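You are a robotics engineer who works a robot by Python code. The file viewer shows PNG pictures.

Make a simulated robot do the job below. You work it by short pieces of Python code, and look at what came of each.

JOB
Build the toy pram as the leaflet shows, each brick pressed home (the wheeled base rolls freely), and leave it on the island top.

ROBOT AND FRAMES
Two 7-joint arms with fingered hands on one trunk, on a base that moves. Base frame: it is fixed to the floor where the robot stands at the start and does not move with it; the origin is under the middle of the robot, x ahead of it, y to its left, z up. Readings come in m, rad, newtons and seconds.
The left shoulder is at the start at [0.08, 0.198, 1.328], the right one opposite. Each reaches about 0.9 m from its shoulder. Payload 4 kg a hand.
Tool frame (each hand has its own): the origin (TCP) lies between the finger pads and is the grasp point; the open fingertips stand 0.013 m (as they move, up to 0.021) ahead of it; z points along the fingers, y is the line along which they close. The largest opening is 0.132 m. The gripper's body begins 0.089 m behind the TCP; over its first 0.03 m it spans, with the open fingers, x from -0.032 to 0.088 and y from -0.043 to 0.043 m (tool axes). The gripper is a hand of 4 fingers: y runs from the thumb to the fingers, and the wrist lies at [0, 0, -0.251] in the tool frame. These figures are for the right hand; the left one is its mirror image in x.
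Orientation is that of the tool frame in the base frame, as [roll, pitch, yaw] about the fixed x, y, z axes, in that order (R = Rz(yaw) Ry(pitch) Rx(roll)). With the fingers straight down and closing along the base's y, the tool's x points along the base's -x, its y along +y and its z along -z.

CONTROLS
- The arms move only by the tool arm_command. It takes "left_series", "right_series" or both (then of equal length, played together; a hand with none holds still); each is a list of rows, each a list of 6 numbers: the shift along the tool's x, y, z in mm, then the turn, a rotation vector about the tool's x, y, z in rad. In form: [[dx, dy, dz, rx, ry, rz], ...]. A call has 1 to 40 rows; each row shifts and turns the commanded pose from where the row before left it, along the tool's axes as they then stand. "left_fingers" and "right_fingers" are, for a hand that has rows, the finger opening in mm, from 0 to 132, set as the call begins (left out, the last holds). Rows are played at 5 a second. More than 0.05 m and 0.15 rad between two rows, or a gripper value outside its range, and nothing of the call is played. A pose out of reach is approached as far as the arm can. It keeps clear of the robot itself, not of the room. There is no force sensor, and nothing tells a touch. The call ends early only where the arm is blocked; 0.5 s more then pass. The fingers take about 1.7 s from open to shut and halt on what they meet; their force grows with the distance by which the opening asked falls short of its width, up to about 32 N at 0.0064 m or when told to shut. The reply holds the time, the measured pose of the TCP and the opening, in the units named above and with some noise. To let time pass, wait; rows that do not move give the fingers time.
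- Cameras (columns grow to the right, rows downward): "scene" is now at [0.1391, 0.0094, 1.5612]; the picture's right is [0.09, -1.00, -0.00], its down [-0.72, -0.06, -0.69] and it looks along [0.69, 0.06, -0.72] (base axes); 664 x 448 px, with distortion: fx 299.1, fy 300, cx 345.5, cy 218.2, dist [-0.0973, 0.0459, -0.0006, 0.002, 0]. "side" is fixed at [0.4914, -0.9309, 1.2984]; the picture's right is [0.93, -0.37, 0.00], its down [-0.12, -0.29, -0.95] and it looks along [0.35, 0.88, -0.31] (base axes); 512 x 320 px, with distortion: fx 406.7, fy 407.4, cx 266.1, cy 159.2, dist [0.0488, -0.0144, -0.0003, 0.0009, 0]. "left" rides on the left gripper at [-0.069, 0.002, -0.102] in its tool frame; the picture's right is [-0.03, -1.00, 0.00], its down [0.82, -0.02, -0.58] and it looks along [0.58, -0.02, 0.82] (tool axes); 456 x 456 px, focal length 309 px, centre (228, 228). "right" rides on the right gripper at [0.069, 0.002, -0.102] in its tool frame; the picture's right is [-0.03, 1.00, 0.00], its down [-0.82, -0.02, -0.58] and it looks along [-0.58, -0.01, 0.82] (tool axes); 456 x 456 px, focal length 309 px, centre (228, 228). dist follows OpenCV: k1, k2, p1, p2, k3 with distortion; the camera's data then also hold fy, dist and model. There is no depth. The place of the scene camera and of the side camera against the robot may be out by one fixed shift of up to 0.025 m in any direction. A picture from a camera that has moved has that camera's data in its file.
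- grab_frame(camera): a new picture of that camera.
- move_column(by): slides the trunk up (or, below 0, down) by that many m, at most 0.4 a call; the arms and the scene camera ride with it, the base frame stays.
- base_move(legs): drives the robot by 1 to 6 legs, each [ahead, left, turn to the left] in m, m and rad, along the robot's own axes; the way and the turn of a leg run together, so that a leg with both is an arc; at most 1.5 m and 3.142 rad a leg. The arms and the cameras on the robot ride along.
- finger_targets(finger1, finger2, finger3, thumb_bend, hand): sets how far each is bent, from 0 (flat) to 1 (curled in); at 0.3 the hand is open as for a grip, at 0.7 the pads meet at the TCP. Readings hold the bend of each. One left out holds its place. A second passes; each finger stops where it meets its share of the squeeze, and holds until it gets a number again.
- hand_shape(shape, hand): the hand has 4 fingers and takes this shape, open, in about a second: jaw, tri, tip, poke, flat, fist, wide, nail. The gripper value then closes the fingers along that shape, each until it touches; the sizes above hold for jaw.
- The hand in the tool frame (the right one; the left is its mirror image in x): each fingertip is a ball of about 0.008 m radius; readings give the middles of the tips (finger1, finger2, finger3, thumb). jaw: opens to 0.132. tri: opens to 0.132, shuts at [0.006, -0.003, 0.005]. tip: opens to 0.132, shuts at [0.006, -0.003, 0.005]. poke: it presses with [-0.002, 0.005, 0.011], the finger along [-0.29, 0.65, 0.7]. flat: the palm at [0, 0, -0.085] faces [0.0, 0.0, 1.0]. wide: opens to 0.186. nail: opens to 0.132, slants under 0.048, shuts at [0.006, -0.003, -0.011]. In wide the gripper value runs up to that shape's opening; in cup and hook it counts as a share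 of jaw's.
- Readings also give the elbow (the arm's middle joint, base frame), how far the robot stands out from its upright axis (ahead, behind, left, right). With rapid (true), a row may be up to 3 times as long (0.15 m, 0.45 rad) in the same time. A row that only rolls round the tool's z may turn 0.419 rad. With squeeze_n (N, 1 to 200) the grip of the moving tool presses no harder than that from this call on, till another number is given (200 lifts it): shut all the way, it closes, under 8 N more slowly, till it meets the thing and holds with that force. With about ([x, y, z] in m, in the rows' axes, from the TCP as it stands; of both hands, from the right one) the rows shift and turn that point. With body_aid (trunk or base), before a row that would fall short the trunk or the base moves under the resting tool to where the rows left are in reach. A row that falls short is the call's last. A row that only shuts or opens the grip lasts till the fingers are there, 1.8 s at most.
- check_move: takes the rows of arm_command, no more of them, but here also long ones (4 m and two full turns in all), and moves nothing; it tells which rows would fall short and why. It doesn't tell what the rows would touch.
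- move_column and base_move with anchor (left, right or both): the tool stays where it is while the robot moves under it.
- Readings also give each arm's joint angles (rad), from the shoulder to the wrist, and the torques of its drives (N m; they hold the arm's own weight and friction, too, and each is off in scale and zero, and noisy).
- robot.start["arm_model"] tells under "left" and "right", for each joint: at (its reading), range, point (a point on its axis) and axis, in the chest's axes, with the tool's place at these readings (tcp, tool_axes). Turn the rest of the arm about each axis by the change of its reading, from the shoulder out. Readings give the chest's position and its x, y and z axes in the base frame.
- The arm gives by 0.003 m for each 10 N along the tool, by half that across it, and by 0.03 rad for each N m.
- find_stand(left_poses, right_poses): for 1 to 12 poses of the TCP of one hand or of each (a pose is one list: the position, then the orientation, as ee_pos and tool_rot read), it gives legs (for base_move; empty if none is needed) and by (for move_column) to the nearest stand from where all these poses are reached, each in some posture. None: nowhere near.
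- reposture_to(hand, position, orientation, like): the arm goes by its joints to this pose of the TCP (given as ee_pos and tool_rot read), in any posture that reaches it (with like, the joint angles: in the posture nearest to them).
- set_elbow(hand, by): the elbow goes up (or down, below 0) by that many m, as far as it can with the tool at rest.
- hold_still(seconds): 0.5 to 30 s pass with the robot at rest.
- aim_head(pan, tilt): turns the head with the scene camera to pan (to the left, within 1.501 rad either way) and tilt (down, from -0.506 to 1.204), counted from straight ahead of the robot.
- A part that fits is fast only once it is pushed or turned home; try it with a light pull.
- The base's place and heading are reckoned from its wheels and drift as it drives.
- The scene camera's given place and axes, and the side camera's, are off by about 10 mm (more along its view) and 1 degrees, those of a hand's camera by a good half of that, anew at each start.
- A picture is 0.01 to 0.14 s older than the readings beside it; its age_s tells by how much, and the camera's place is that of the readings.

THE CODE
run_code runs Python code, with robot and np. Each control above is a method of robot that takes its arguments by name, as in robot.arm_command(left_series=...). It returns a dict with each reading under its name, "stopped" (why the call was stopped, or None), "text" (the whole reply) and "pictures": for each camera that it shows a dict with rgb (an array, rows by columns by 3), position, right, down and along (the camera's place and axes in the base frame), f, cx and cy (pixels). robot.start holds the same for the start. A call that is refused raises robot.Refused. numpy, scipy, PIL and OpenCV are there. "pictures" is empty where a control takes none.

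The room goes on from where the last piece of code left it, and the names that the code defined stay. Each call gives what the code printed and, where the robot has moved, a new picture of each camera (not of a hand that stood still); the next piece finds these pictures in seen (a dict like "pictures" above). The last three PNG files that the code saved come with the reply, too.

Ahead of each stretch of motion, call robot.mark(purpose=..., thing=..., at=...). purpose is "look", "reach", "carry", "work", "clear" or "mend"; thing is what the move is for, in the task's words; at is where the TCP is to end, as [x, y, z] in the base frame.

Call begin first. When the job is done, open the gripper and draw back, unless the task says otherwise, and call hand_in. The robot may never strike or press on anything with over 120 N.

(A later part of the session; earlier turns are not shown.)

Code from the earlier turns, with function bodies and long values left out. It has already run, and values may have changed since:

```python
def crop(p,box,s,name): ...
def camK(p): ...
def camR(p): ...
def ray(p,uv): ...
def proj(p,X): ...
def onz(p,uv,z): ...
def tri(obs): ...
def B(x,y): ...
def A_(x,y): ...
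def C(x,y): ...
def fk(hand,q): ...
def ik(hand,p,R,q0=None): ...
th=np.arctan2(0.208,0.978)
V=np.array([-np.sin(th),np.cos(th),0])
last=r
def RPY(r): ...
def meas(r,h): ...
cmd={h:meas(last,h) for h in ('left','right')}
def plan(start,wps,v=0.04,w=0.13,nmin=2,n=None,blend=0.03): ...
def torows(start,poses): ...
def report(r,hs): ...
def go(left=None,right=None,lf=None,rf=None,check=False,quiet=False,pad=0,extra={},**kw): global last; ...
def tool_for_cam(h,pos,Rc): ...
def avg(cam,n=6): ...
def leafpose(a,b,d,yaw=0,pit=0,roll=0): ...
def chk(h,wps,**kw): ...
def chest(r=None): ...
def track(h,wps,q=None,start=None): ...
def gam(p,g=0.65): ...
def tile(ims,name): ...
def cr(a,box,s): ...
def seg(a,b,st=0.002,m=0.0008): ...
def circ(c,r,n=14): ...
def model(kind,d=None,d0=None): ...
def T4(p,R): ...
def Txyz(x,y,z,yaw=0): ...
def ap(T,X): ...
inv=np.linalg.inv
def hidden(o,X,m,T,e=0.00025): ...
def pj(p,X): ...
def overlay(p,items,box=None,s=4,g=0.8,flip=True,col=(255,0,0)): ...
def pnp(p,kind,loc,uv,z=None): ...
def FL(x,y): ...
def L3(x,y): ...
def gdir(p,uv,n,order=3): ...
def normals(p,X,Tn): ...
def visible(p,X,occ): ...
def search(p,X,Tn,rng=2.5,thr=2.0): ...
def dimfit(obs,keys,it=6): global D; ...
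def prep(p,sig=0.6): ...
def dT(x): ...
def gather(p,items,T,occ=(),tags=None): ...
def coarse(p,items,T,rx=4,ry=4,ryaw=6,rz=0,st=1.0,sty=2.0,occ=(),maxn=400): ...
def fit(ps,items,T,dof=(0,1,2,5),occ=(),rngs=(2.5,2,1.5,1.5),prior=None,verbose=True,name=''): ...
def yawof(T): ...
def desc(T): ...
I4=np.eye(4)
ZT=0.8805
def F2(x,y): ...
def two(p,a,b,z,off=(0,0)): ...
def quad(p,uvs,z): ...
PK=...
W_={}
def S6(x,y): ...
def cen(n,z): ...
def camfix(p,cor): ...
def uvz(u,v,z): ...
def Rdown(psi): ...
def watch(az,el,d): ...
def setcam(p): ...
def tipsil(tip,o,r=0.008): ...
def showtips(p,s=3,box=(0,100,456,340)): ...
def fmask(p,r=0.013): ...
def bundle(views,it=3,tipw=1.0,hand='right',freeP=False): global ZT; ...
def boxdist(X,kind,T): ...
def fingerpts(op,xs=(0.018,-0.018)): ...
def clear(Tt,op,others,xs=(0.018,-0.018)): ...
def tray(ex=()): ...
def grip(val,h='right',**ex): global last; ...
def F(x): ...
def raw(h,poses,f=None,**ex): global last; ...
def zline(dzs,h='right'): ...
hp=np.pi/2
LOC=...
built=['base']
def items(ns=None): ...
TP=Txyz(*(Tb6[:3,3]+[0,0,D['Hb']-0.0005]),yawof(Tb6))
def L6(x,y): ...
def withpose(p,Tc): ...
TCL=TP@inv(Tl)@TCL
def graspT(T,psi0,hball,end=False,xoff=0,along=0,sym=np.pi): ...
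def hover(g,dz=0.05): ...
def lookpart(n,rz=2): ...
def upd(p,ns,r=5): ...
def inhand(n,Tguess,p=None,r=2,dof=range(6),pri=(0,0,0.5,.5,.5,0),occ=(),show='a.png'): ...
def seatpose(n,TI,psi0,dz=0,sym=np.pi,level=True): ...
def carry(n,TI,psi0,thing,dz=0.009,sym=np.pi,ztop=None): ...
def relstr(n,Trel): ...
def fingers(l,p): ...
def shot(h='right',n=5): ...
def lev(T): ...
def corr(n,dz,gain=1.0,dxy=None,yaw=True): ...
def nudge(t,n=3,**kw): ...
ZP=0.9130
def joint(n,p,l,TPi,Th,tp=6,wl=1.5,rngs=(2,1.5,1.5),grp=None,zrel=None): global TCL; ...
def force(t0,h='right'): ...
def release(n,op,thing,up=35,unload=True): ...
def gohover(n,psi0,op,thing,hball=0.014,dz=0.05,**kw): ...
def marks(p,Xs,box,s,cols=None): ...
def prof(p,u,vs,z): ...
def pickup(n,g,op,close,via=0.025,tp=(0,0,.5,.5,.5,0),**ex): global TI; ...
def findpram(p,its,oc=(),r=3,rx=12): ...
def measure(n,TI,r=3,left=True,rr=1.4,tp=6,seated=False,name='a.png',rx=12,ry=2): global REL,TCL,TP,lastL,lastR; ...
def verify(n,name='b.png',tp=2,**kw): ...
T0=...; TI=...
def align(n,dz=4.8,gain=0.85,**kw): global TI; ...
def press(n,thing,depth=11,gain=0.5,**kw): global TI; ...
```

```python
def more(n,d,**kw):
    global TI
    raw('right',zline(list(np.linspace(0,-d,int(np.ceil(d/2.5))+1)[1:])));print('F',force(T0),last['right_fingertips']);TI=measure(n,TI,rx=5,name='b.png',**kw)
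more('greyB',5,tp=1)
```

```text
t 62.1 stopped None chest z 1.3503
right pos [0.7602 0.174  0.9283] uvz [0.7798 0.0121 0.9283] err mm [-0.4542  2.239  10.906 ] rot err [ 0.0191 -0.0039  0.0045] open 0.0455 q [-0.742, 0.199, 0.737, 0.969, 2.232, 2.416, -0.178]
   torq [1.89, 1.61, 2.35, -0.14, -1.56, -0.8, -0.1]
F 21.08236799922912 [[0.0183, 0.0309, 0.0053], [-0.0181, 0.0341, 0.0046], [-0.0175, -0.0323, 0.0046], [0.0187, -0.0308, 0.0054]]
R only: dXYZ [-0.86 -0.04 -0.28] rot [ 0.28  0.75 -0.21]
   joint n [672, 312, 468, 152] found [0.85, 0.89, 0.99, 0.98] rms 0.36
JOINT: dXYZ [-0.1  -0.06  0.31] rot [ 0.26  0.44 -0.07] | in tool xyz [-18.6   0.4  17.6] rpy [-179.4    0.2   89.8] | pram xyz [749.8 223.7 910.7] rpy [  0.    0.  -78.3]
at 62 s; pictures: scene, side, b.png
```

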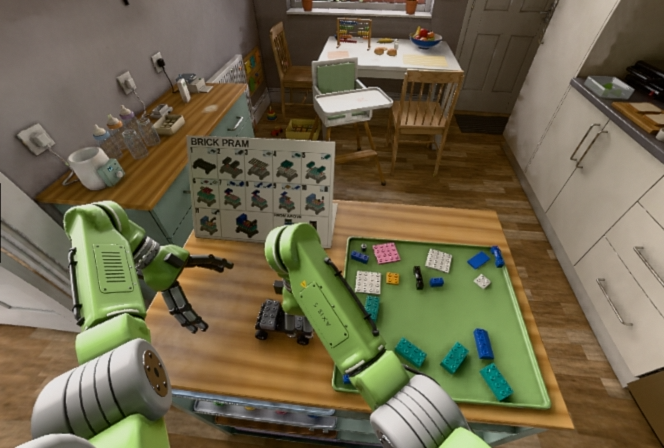

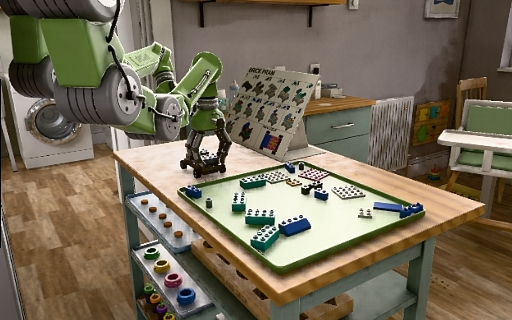

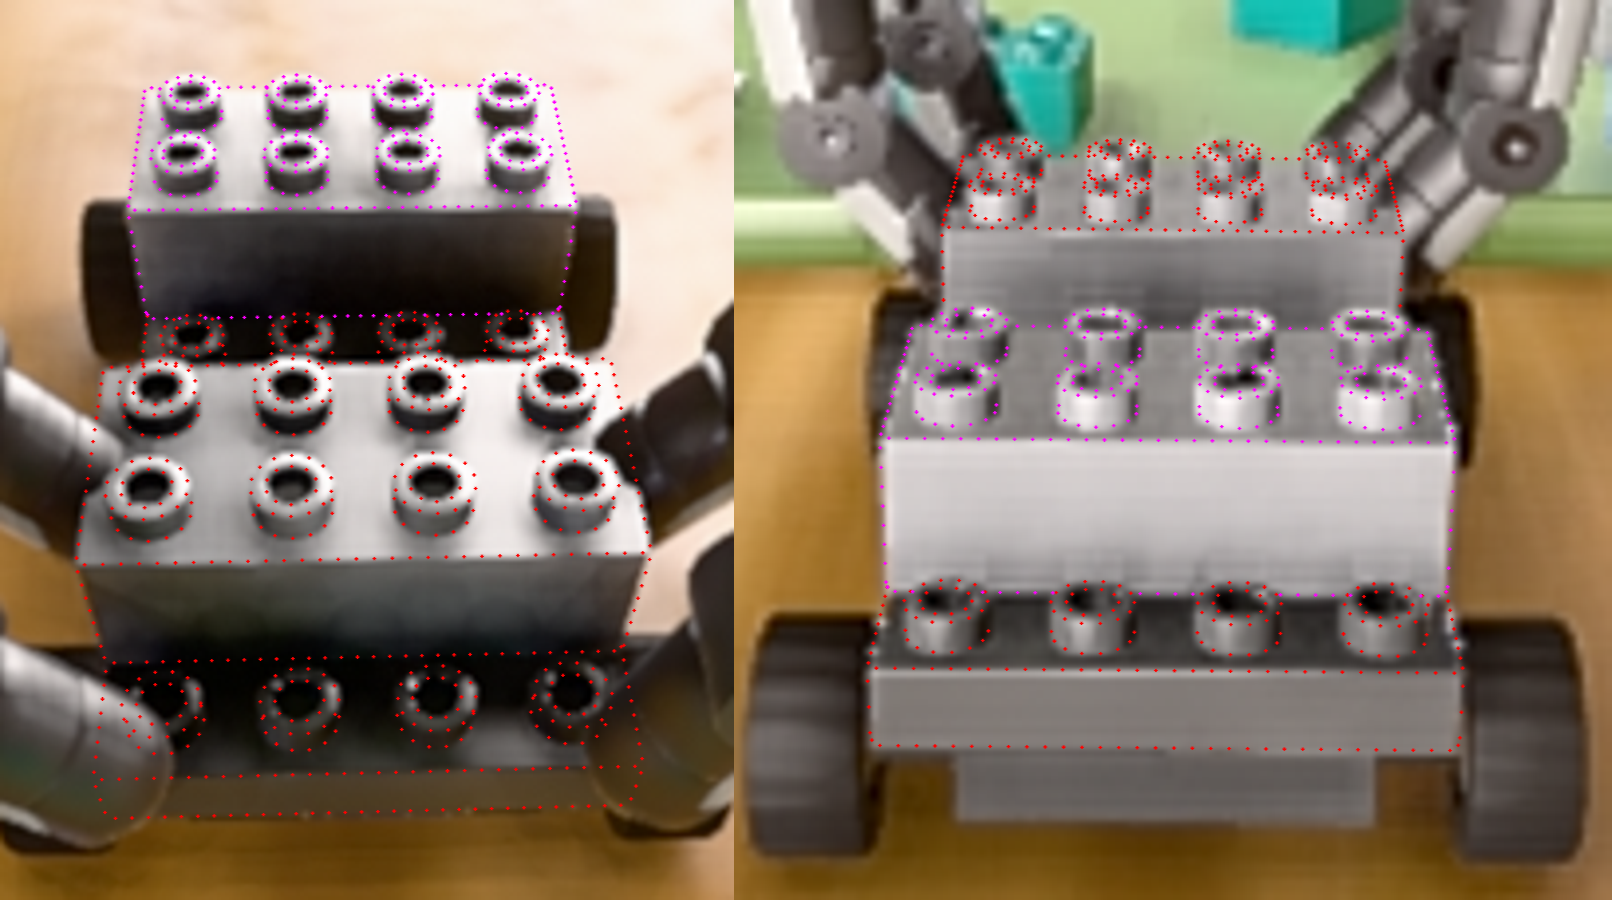

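```python
release('greyB',76,'second grey 2x4 brick (step 2)');built.append('greyB');verify('greyB')
p,T=gohover('w44a',0,70,'white 4x4 plate (step 3)',hball=0.008,sym=hp)
T[2,3]=ZT;W_['w44a']=T;upd(p,['yel','tealA','b13a','cylA','pink'],4)
for op in (66,70):
  for xo in (0,-0.004,-0.008):
    for dy in (0,0.002):
        g=graspT(T,0,0.008,xoff=xo,sym=hp);print(op,xo,dy,clear(T4(g[0]+g[1][:,1]*dy,g[1]),op*1e-3,tray()))
```

```text
t 63.0 stopped None chest z 1.3504
right pos [0.7586 0.1735 0.9317] uvz [0.7781 0.0119 0.9317] err mm [-2.0542  1.739   4.4   ] rot err [ 0.0056 -0.0025  0.0046] open 0.0455 q [-0.747, 0.194, 0.754, 0.958, 2.206, 2.438, -0.192]
   torq [0.83, 6.74, 11.2, 3.34, -0.8, -0.13, 0.02]
t 66.3 stopped None chest z 1.3497
right pos [0.7589 0.1725 0.9622] uvz [0.7782 0.0109 0.9622] err mm [-1.7542  0.739  -0.1   ] rot err [-0.003  -0.0053  0.0026] open 0.0759 q [-0.75, 0.182, 0.867, 0.911, 2.105, 2.559, -0.283]
   torq [0.66, 9.83, 15.37, 5.14, -0.41, 0.33, -0.12]
R only: dXYZ [-0.07 -0.18  0.15] rot [-0.04  0.04 -0.03]
   joint n [766, 404, 468, 259] found [0.89, 0.93, 0.99, 0.98] rms 0.33
JOINT: dXYZ [-0.25 -0.16 -0.07] rot [-0.04  0.02 -0.04] | in tool xyz [-19.1  -1.   49. ] rpy [179.7   0.3  89.1] | pram xyz [749.8 222.3 913.2] rpy [  0.    0.  -77.8]
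(15, 'every row is in reach') psi -0.9599577452525855
t 69.5 stopped None chest z 1.3451
right pos [0.9143 0.0633 0.948 ] uvz [ 0.9075 -0.1283  0.948 ] err mm [-1.4447  0.1996  0.0878] rot err [-0.0025  0.0046 -0.0032] open 0.0686 q [-0.38, 0.483, 0.412, 1.058, 2.115, 2.553, 0.932]
w44a xyz [916.   63.7 886.7] rpy [  0.    0.  -79.1] n 688 rms 0.36 found 0.97
 was xyz [915.7  63.1 884.9] rpy [  0.   0. -79.]
yel xyz [948.6   4.5 884.9] rpy [  0.    0.  -80.5] n 94 rms 0.58 found 0.87
   was xyz [946.6   4.1 884.9] rpy [  0.    0.  -81.1]
tealA xyz [840.7  37.2 884.9] rpy [   0.     0.  -175.5] n 215 rms 0.59 found 0.98
   was xyz [840.1  36.4 884.9] rpy [   0.     0.  -175.7]
b13a xyz [985.8 106.6 884.9] rpy [  0.    0.  -97.7] n 215 rms 0.48 found 0.99
   was xyz [986.7 106.3 884.9] rpy [  0.    0.  -97.4]
cylA xyz [1021.8  104.3  884.9] rpy [  0.    0.  -72.7] n 67 rms 0.47 found 0.93
   was xyz [1020.5  105.4  884.9] rpy [  0.    0.  -72.7]
pink xyz [1027.4   38.6  884.9] rpy [  0.    0.  -61.7] n 623 rms 0.52 found 0.97
   was xyz [1024.6   37.8  884.9] rpy [  0.    0.  -61.7]
66 0 0 [(-1.8, 'yel'), (1.0, 'w44a'), (24.5, 'tealA')]
66 0 0.002 [(-1.0, 'w44a'), (-0.7, 'yel'), (23.9, 'tealA')]
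66 -0.004 0 [(-1.9, 'yel'), (1.0, 'w44a'), (20.7, 'tealA')]
66 -0.004 0.002 [(-1.0, 'w44a'), (-0.8, 'yel'), (20.0, 'tealA')]
66 -0.008 0 [(-1.9, 'yel'), (1.0, 'w44a'), (16.9, 'tealA')]
66 -0.008 0.002 [(-1.0, 'w44a'), (-0.9, 'yel'), (16.2, 'tealA')]
70 0 0 [(-2.8, 'yel'), (3.0, 'w44a'), (25.1, 'tealA')]
70 0 0.002 [(-1.8, 'yel'), (1.0, 'w44a'), (24.5, 'tealA')]
70 -0.004 0 [(-3.7, 'yel'), (3.0, 'w44a'), (21.4, 'tealA')]
70 -0.004 0.002 [(-1.9, 'yel'), (1.0, 'w44a'), (20.7, 'tealA')]
70 -0.008 0 [(-3.2, 'yel'), (3.0, 'w44a'), (17.8, 'tealA')]
70 -0.008 0.002 [(-1.9, 'yel'), (1.0, 'w44a'), (16.9, 'tealA')]
at 70 s; pictures: scene, right, side, b.png, a.png
```

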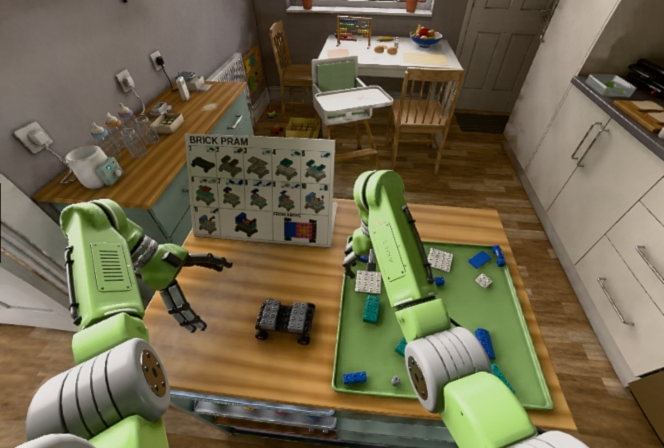

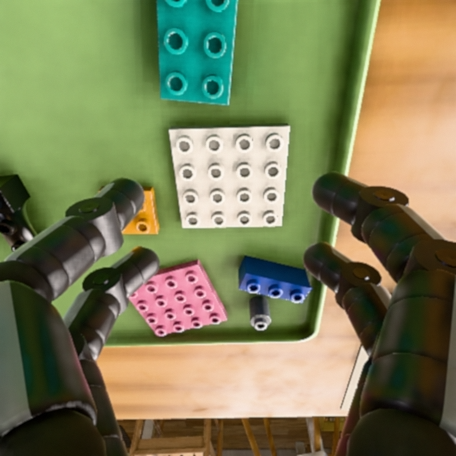

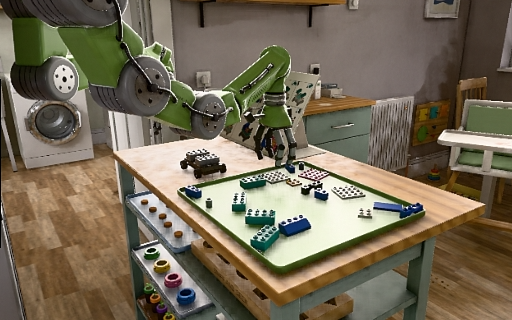

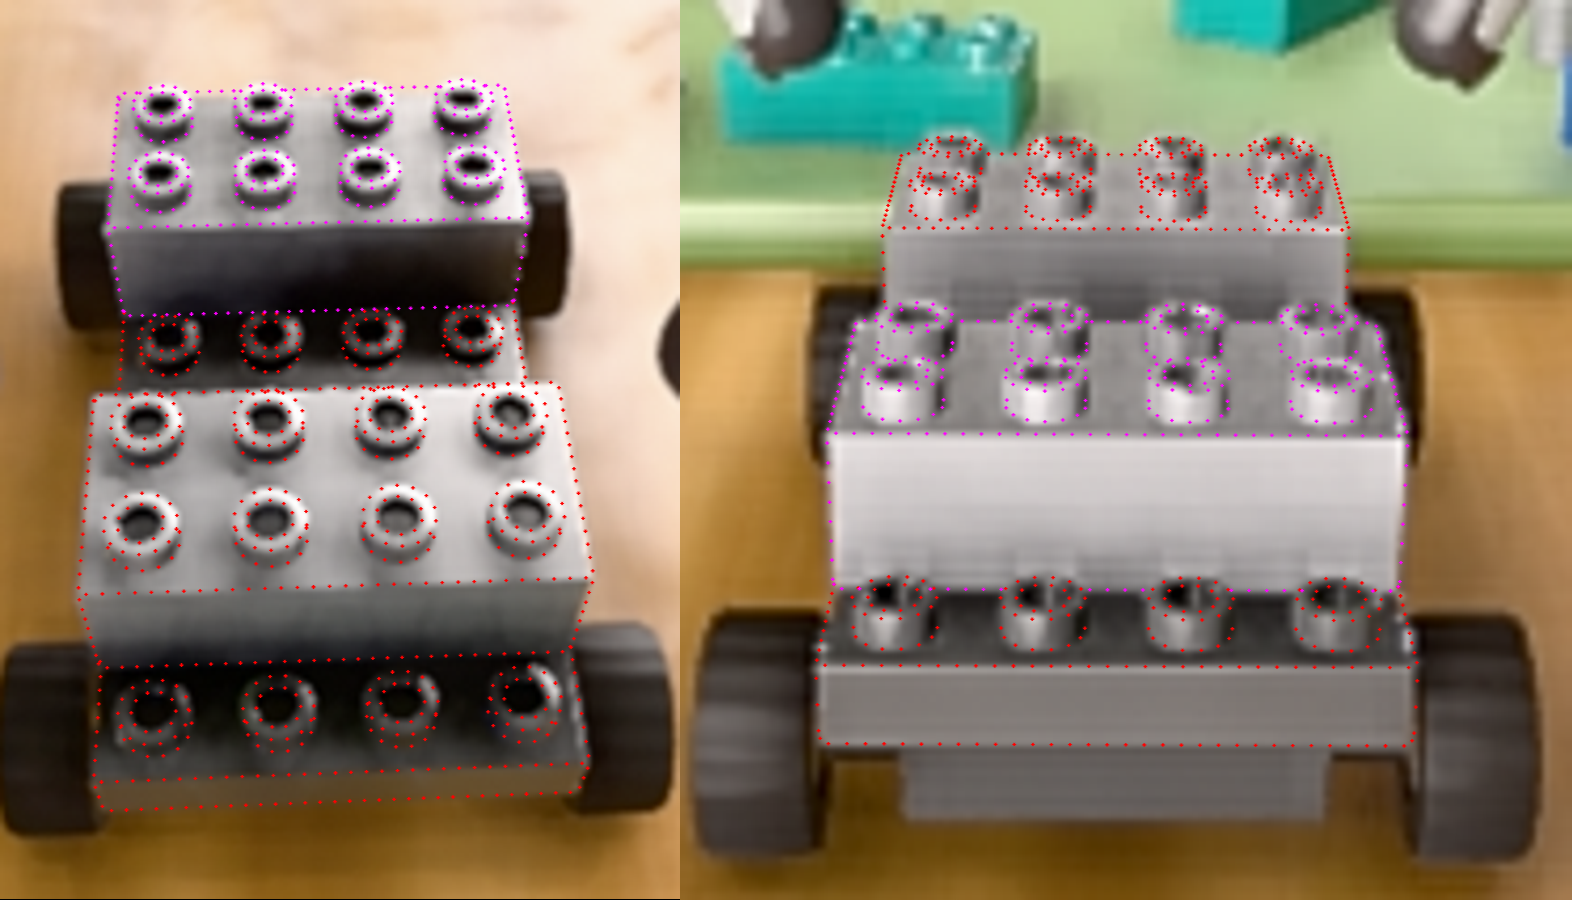

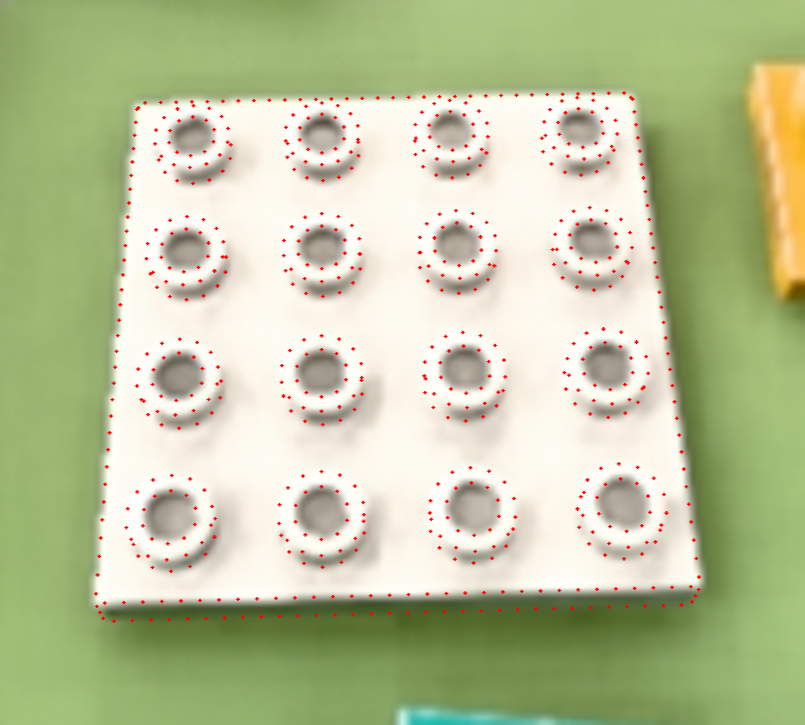

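```python
T0=list(last['right_joint torques'])
g=graspT(W_['w44a'],0,0.007,sym=hp);e=meas(last,'right')[0]-cmd['right'][0]
g=(g[0]+g[1][:,1]*0.0012-np.r_[e[:2],0],g[1])
pickup('w44a',g,66,None,via=0.02);print('F',force(T0),last['right_joint torques'],T0,last['right_fingertips'])
p=shot();fmask(p);k=[('p44',I4)];T=fit(p,k,coarse(p,k,W_['w44a'],2,2,2,2,.7,1),name='plate');print(desc(inv(p['tool'])@T))
cr(gam(p,.9),(90,110,370,330),4.5).rotate(180).save('a.png')
```

```text
clear [(-2.3, 'yel'), (25.6, 'tealA'), (39.8, 'pink')]
t 70.9 stopped None chest z 1.3383
right pos [0.9166 0.0671 0.9001] uvz [ 0.9105 -0.125   0.9001] err mm [-0.6161  2.4236  3.1878] rot err [-0.001  -0.0032  0.0037] open 0.0661 q [-0.384, 0.525, 0.248, 1.082, 2.262, 2.353, 1.082]
F 5.817023441527138 [1.47, 8.99, 11.87, 3.66, -0.2, 0.07, -0.05] [0.79, 10.82, 15.89, 5.54, -0.25, 0.09, 0.0] [[0.0184, 0.0413, 0.0055], [-0.0177, 0.0409, 0.0048], [-0.0181, -0.0414, 0.0048], [0.018, -0.0413, 0.0046]]
plate xyz [917.2  64.8 886.2] rpy [  0.    0.  -78.8] n 668 rms 0.40 found 0.97
xyz [-0.1 -2.4 13.9] rpy [179.8  -0.1 -90.1]
at 71 s; pictures: scene, right, side, a.png
```

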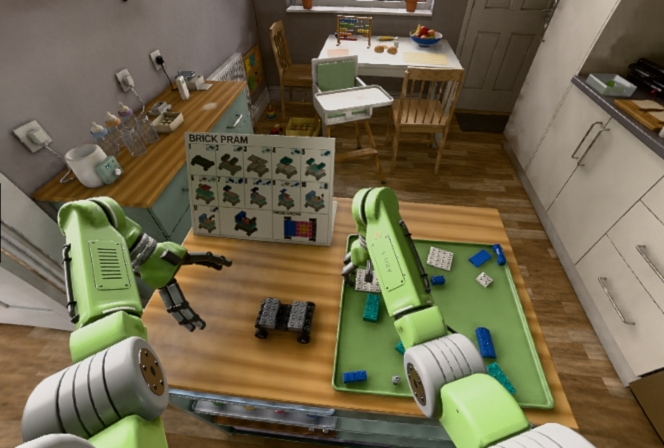

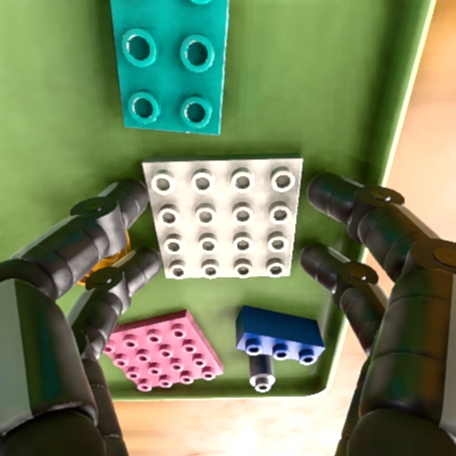

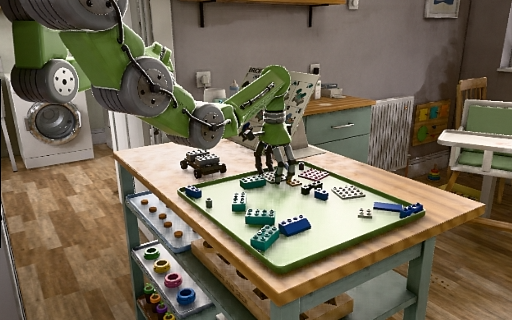

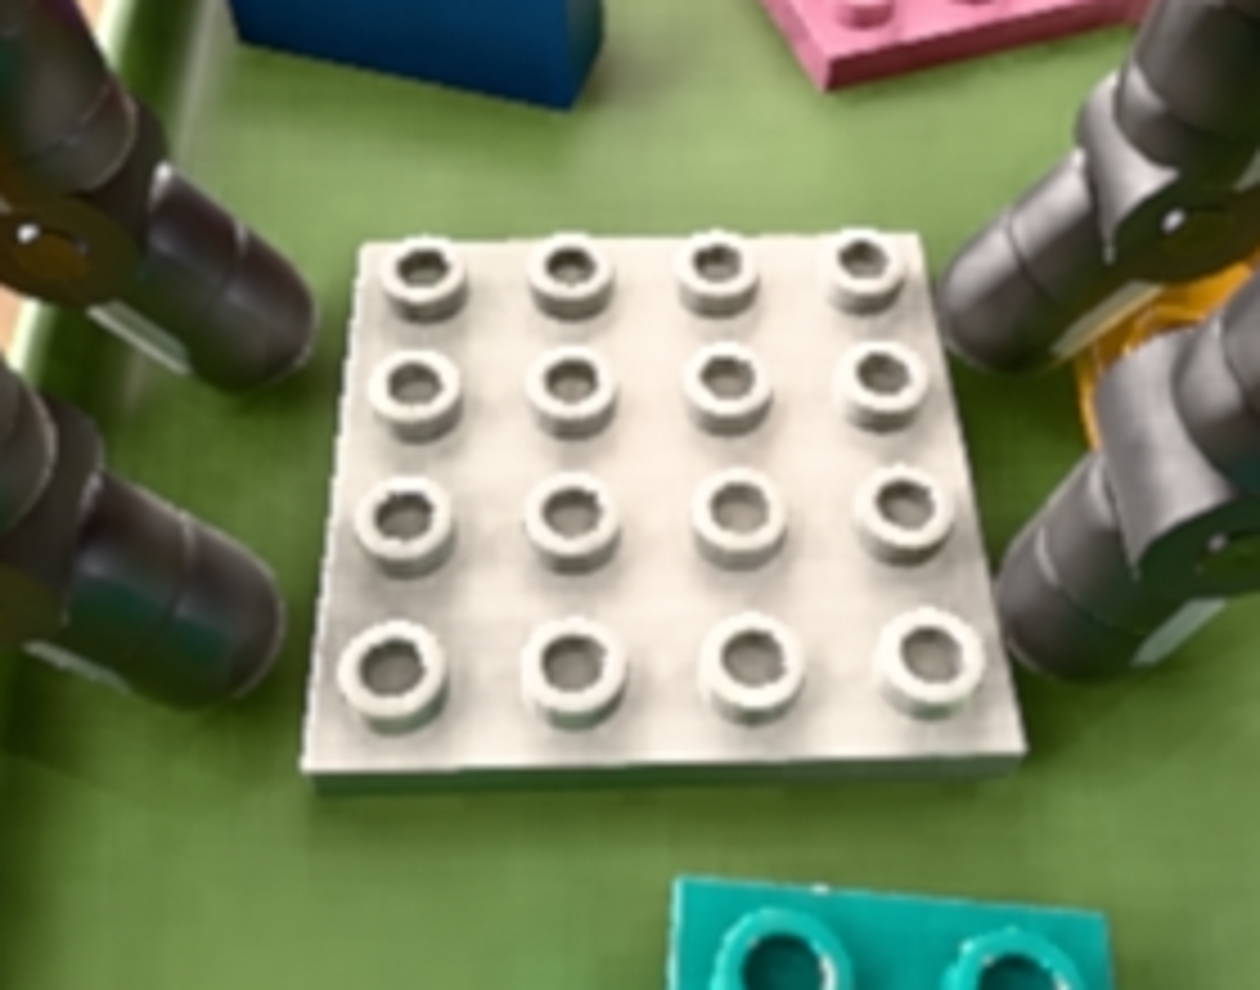

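```python
W_['w44a']=T
grip(44,squeeze_n=16);print('F',force(T0))
p,TI=inhand('w44a',T,r=3)
cr(gam(p,.9),(90,110,370,330),4.5).rotate(180).save('b.png')
```

```text
t 71.8 stopped None chest z 1.3399
right pos [0.9154 0.0661 0.9017] uvz [ 0.9091 -0.1258  0.9017] err mm [-1.8161  1.4236  4.7878] rot err [-0.0012 -0.0074 -0.0003] open 0.047 q [-0.386, 0.529, 0.253, 1.08, 2.253, 2.361, 1.077]
[[0.018, 0.0289, 0.0038], [-0.0175, 0.0272, 0.0024], [-0.0174, -0.0289, 0.0044], [0.0174, -0.0292, 0.0031]] [0.58, 0.59, 0.57, 0.55]
F 13.407924047667333
held w44a xyz [915.8  63.8 885.5] rpy [ -0.2   0.4 -77.7] n 480 rms 0.41 found 0.97
  in tool xyz [ 0.2 -2.3 16.2] rpy [179.4  -0.6 -91.4]
at 72 s; pictures: scene, right, side, a.png, b.png
```

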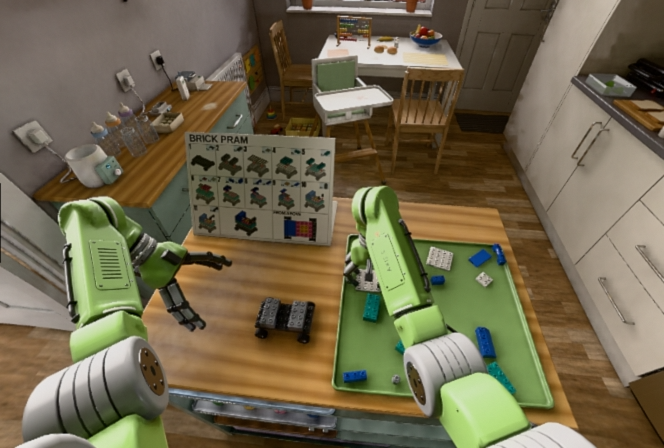

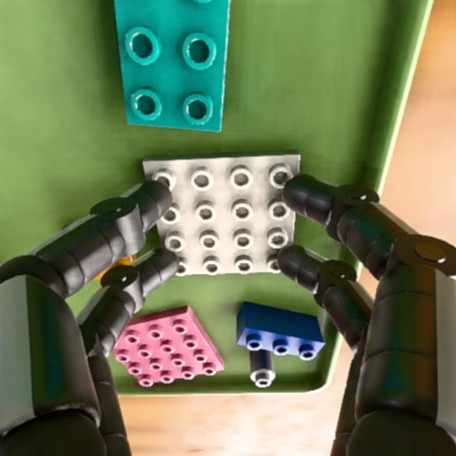

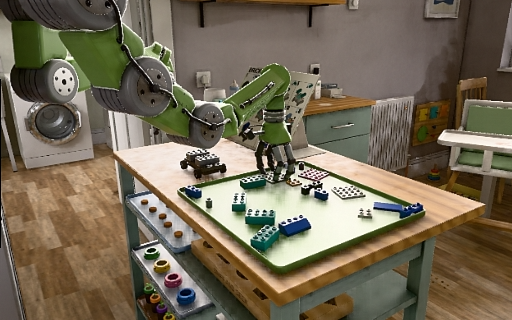

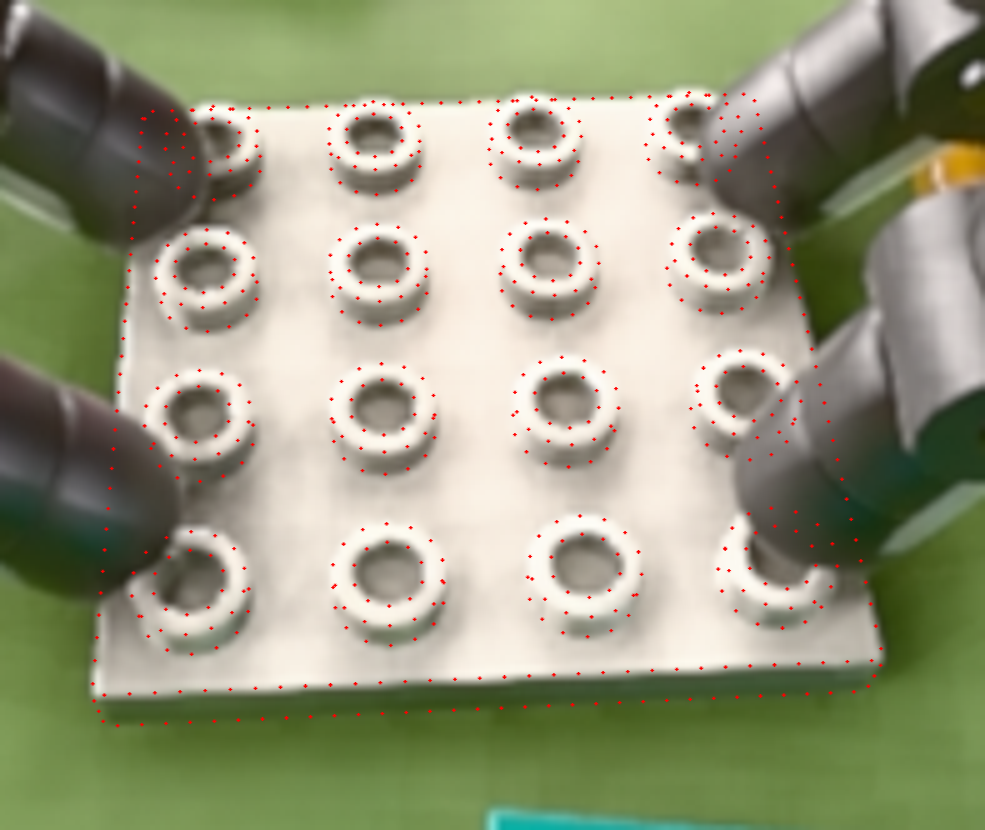

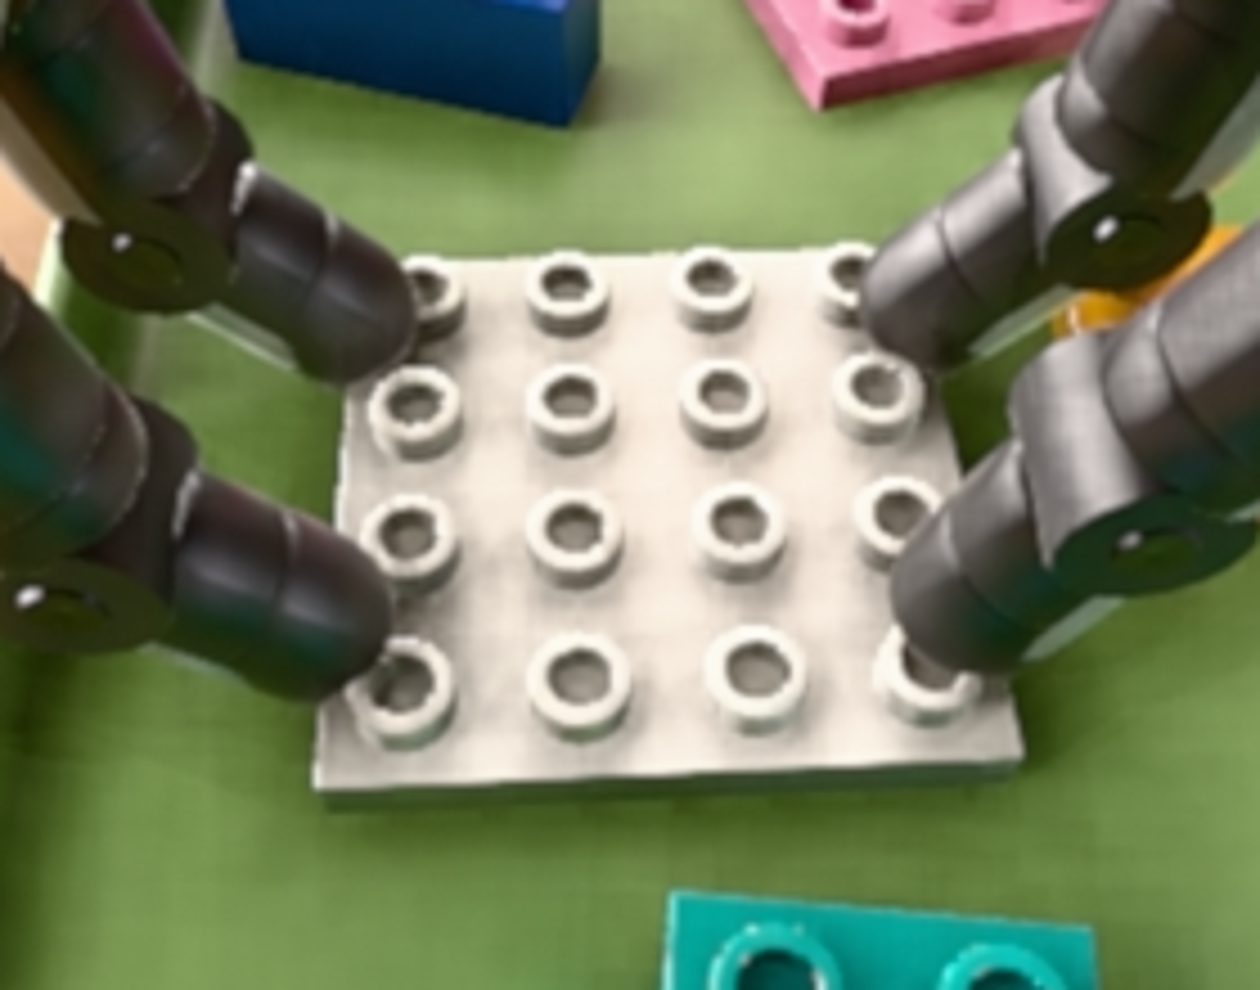

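```python
p0,R0=cmd['right']
robot.mark(purpose='mend',thing='white 4x4 plate (step 3)',at=F(p0+0.0055*V))
raw('right',[(p0+V*d*1e-3,R0) for d in (2,4,5.5)])
p=shot();fmask(p);T=fit(p,k,coarse(p,k,p['tool']@TI,5,5,3,2,.8,1),name='plate');print(desc(inv(p['tool'])@T),'v',T[:3,3]@V,'force',force(T0));T[2,3]=ZT;W_['w44a']=T
upd(p,['tealA','b13a'],2)
cr(gam(p,.9),(40,110,420,330),3.5).rotate(180).save('b.png')
```

```text
t 72.9 stopped None chest z 1.3398
right pos [0.9167 0.0696 0.9046] uvz [ 0.9111 -0.1226  0.9046] err mm [ 0.6281 -0.456   7.6878] rot err [-0.0077 -0.0056  0.0027] open 0.0388 q [-0.393, 0.543, 0.25, 1.066, 2.25, 2.361, 1.08]
   torq [-0.28, 6.54, 8.4, 2.56, 1.08, 0.35, 0.08]
plate xyz [918.2  63.2 886.4] rpy [ -0.4   0.1 -76. ] n 421 rms 0.42 found 0.95
xyz [-0.1 -6.4 18.2] rpy [179.4  -0.6 -93. ] v -0.1292110983600387 force 11.305689682730113
tealA xyz [841.6  36.8 884.9] rpy [   0.     0.  -175.5] n 204 rms 0.60 found 0.98
   was xyz [840.7  37.2 884.9] rpy [   0.     0.  -175.5]
b13a xyz [986.4 106.5 884.9] rpy [  0.    0.  -97.5] n 191 rms 0.52 found 0.97
   was xyz [985.8 106.6 884.9] rpy [  0.    0.  -97.7]
at 73 s; pictures: scene, right, side, b.png
```

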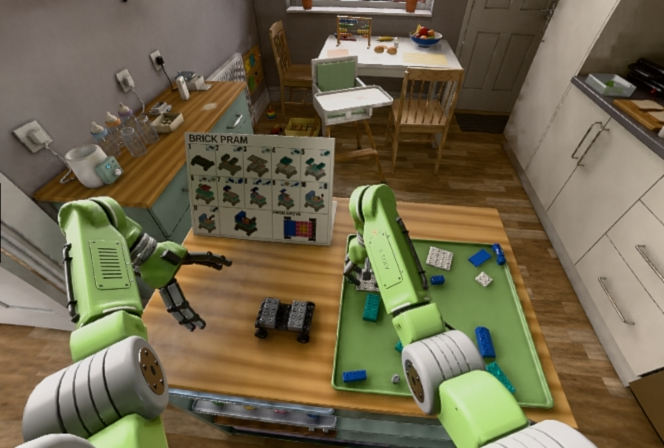

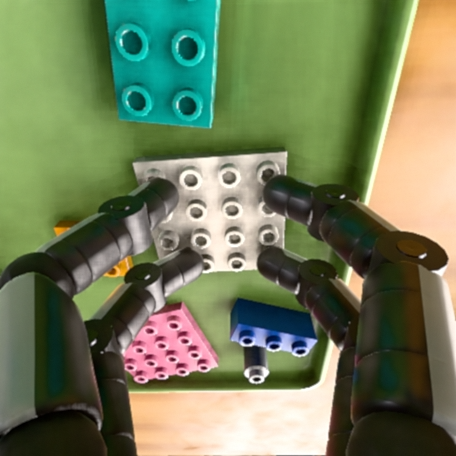

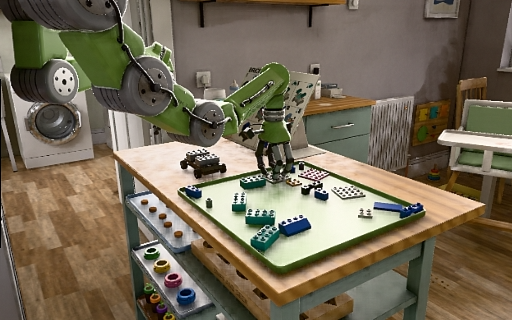

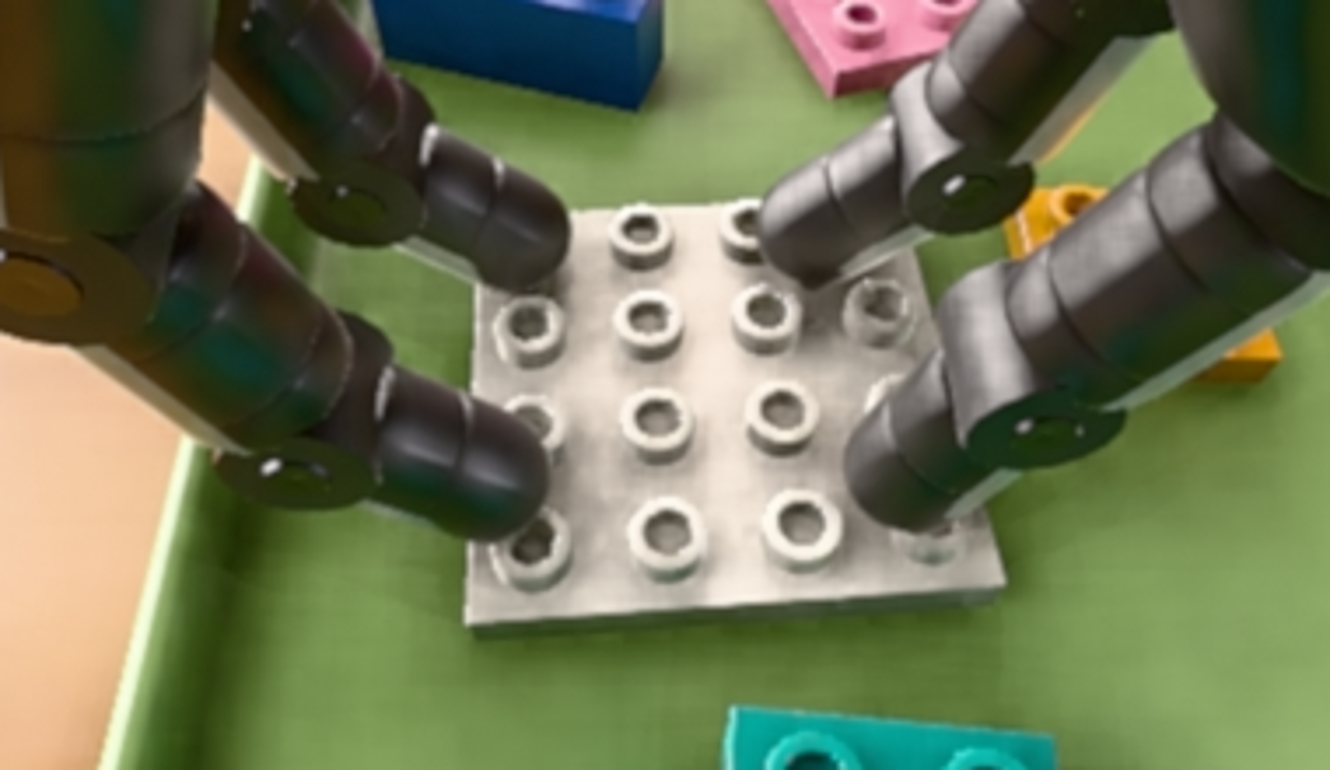

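```python
print(last['right_fingertips']);upd(p,['yel'],5)
g=graspT(W_['w44a'],0,0.0095,sym=hp);print(desc(W_['w44a']))
p0,R0=cmd['right'];robot.mark(purpose='mend',thing='white 4x4 plate (step 3)',at=F(g[0]))
gg=g[0]+g[1][:,1]*0.0005-np.array([-0.001,0.001,0])
raw('right',[(p0+[0,0,0.008],R0),(np.r_[(p0[:2]+gg[:2])/2,0.910],g[1]),(np.r_[gg[:2],0.910],g[1]),(np.r_[gg[:2],0.909],g[1])],f=66,squeeze_n=5)
T0=list(last['right_joint torques'])
p=shot();fmask(p);T=fit(p,k,coarse(p,k,W_['w44a'],3,3,3,2,.8,1),name='plate');print(desc(inv(p['tool'])@T));upd(p,['yel'],4)
cr(gam(p,.9),(40,110,420,330),3.5).rotate(180).save('b.png')
```

```text
[[0.0177, 0.0219, 0.0046], [-0.018, 0.0196, 0.0035], [-0.0179, -0.0203, 0.0029], [0.0185, -0.0282, 0.0055]]
yel xyz [949.4   4.9 884.9] rpy [  0.    0.  -84.4] n 24 rms 0.42 found 0.96
   was xyz [948.6   4.5 884.9] rpy [  0.    0.  -80.5]
xyz [918.2  63.2 884.9] rpy [ -0.4   0.1 -76. ]
t 74.1 stopped None chest z 1.3399
right pos [0.9175 0.0622 0.9087] uvz [ 0.9104 -0.13    0.9087] err mm [-1.5582 -0.4615 -0.3   ] rot err [-0.0069  0.0003  0.0034] open 0.0659 q [-0.379, 0.52, 0.283, 1.075, 2.225, 2.402, 0.986]
   torq [0.72, 11.2, 14.99, 5.3, -0.28, 0.3, -0.11]
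plate xyz [922.1  60.7 886.2] rpy [ -0.4   0.1 -79.5] n 671 rms 0.45 found 0.46
xyz [-4.2 -2.4 22.5] rpy [179.7  -0.4 -86.3]
yel xyz [950.4   4.9 884.9] rpy [  0.    0.  -96.6] n 41 rms 0.58 found 0.80
   was xyz [949.4   4.9 884.9] rpy [  0.    0.  -84.4]
at 74 s; pictures: scene, right, side, b.png
```

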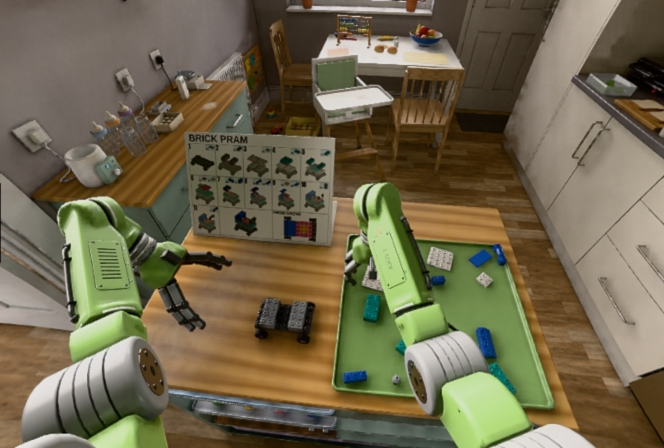

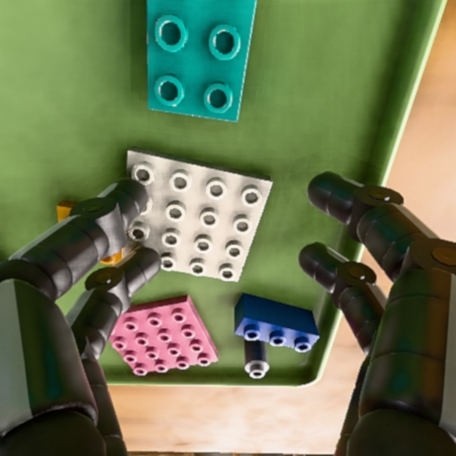

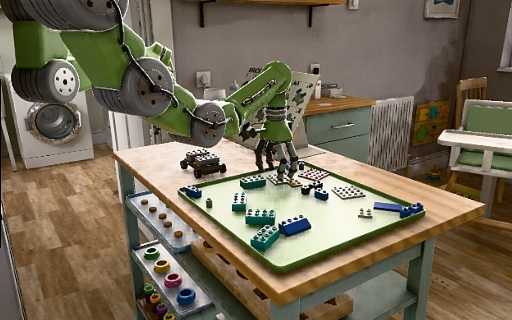

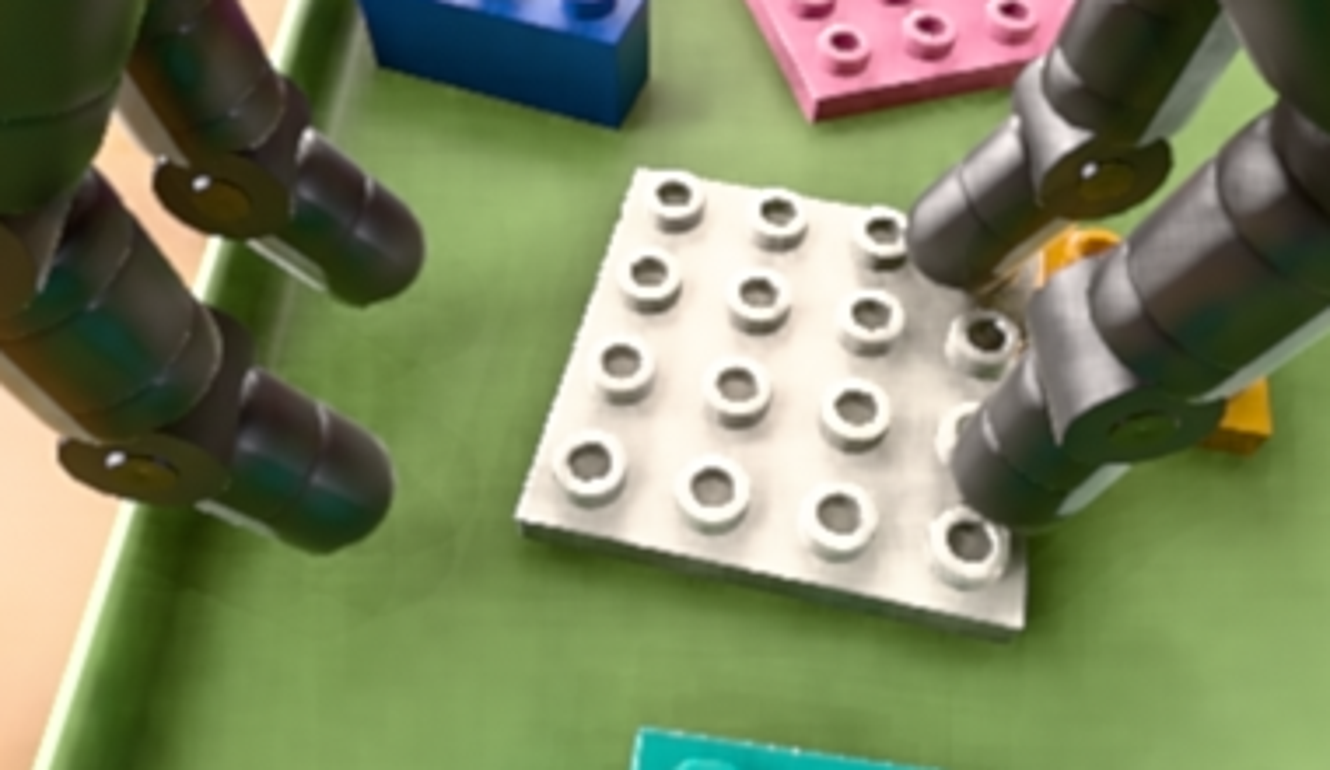

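```python
def F35(x,y): return (419.5-x/3.5,329.5-y/3.5)
hz=.0064+.0037
T=pnp(p,'p44',[(-.024,-.024,hz),(.024,-.024,hz),(-.024,.024,hz),(.008,.024,hz)],[F35(590,462),F35(968,541),F35(676,195),F35(885,231)])
T=fit(p,k,T,name='plate');T[2,3]=ZT;W_['w44a']=T;W_['yel']=Txyz(.9486,.0045,ZT,np.radians(-80.5))
upd(p,['pink','b13a','tealA'],2)
overlay(p,[(PK[n],W_[n]) for n in ('w44a','yel','pink','b13a','tealA')],box=(40,60,420,400),s=3).save('a.png')
def fingerpts(op,xs=(0.018,-0.018)):
    P=[];Rr=[];a=np.radians(np.interp(op,[.02,.045,.066,.085,.132],[60,50,42,35,8]))
    for x in xs:
        for s in(1,-1):
            for l in (0,.005,.01,.016,.022):
                P.append([x,s*(op/2+.008+l*np.sin(a)),.005-l*np.cos(a)]);Rr.append(.0083+l*.05)
            P.append([x,s*(op/2+.008+.022*np.sin(a)+.002),.005-.022*np.cos(a)-.012]);Rr.append(.01)
    return np.array(P),np.array(Rr)
for psi in (hp,-hp):
  for xo in (-.008,-.004,0,.004,.008):
    g=graspT(T,psi,0.0095,xoff=xo,sym=hp);print(round(np.degrees(np.arctan2(-g[1][1,0],-g[1][0,0])-th)),xo,clear(T4(*g),.067,tray(['w44a'])))
```

```text
pnp [ 0.9282  0.0444  0.8851 -1.583 ] 0.25974617628215046
plate xyz [927.5  44.5 885.9] rpy [  0.    0.  -90.6] n 558 rms 0.40 found 0.96
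pink xyz [1026.7   37.8  884.9] rpy [  0.    0.  -61.5] n 634 rms 0.52 found 0.97
   was xyz [1027.4   38.6  884.9] rpy [  0.    0.  -61.7]
b13a xyz [985.1 105.4 884.9] rpy [  0.    0.  -97.6] n 209 rms 0.50 found 1.00
   was xyz [986.4 106.5 884.9] rpy [  0.    0.  -97.5]
tealA xyz [840.5  35.8 884.9] rpy [   0.     0.  -175.4] n 181 rms 0.69 found 0.98
   was xyz [841.6  36.8 884.9] rpy [   0.     0.  -175.5]
77 -0.008 [(-4.7, 'tealA'), (-1.4, 'yel'), (4.6, 'pink')]
77 -0.004 [(-6.3, 'tealA'), (-0.8, 'yel'), (6.1, 'pink')]
77 0 [(-6.1, 'tealA'), (0.1, 'yel'), (8.4, 'pink')]
77 0.004 [(-5.9, 'tealA'), (2.3, 'yel'), (6.9, 'b13a')]
77 0.008 [(-5.6, 'tealA'), (3.0, 'b13a'), (5.3, 'yel')]
-103 -0.008 [(-5.6, 'tealA'), (3.0, 'b13a'), (5.3, 'yel')]
-103 -0.004 [(-5.9, 'tealA'), (2.3, 'yel'), (6.9, 'b13a')]
-103 0 [(-6.1, 'tealA'), (0.1, 'yel'), (8.4, 'pink')]
-103 0.004 [(-6.3, 'tealA'), (-0.8, 'yel'), (6.1, 'pink')]
-103 0.008 [(-4.7, 'tealA'), (-1.4, 'yel'), (4.6, 'pink')]
at 74 s; pictures: a.png
```

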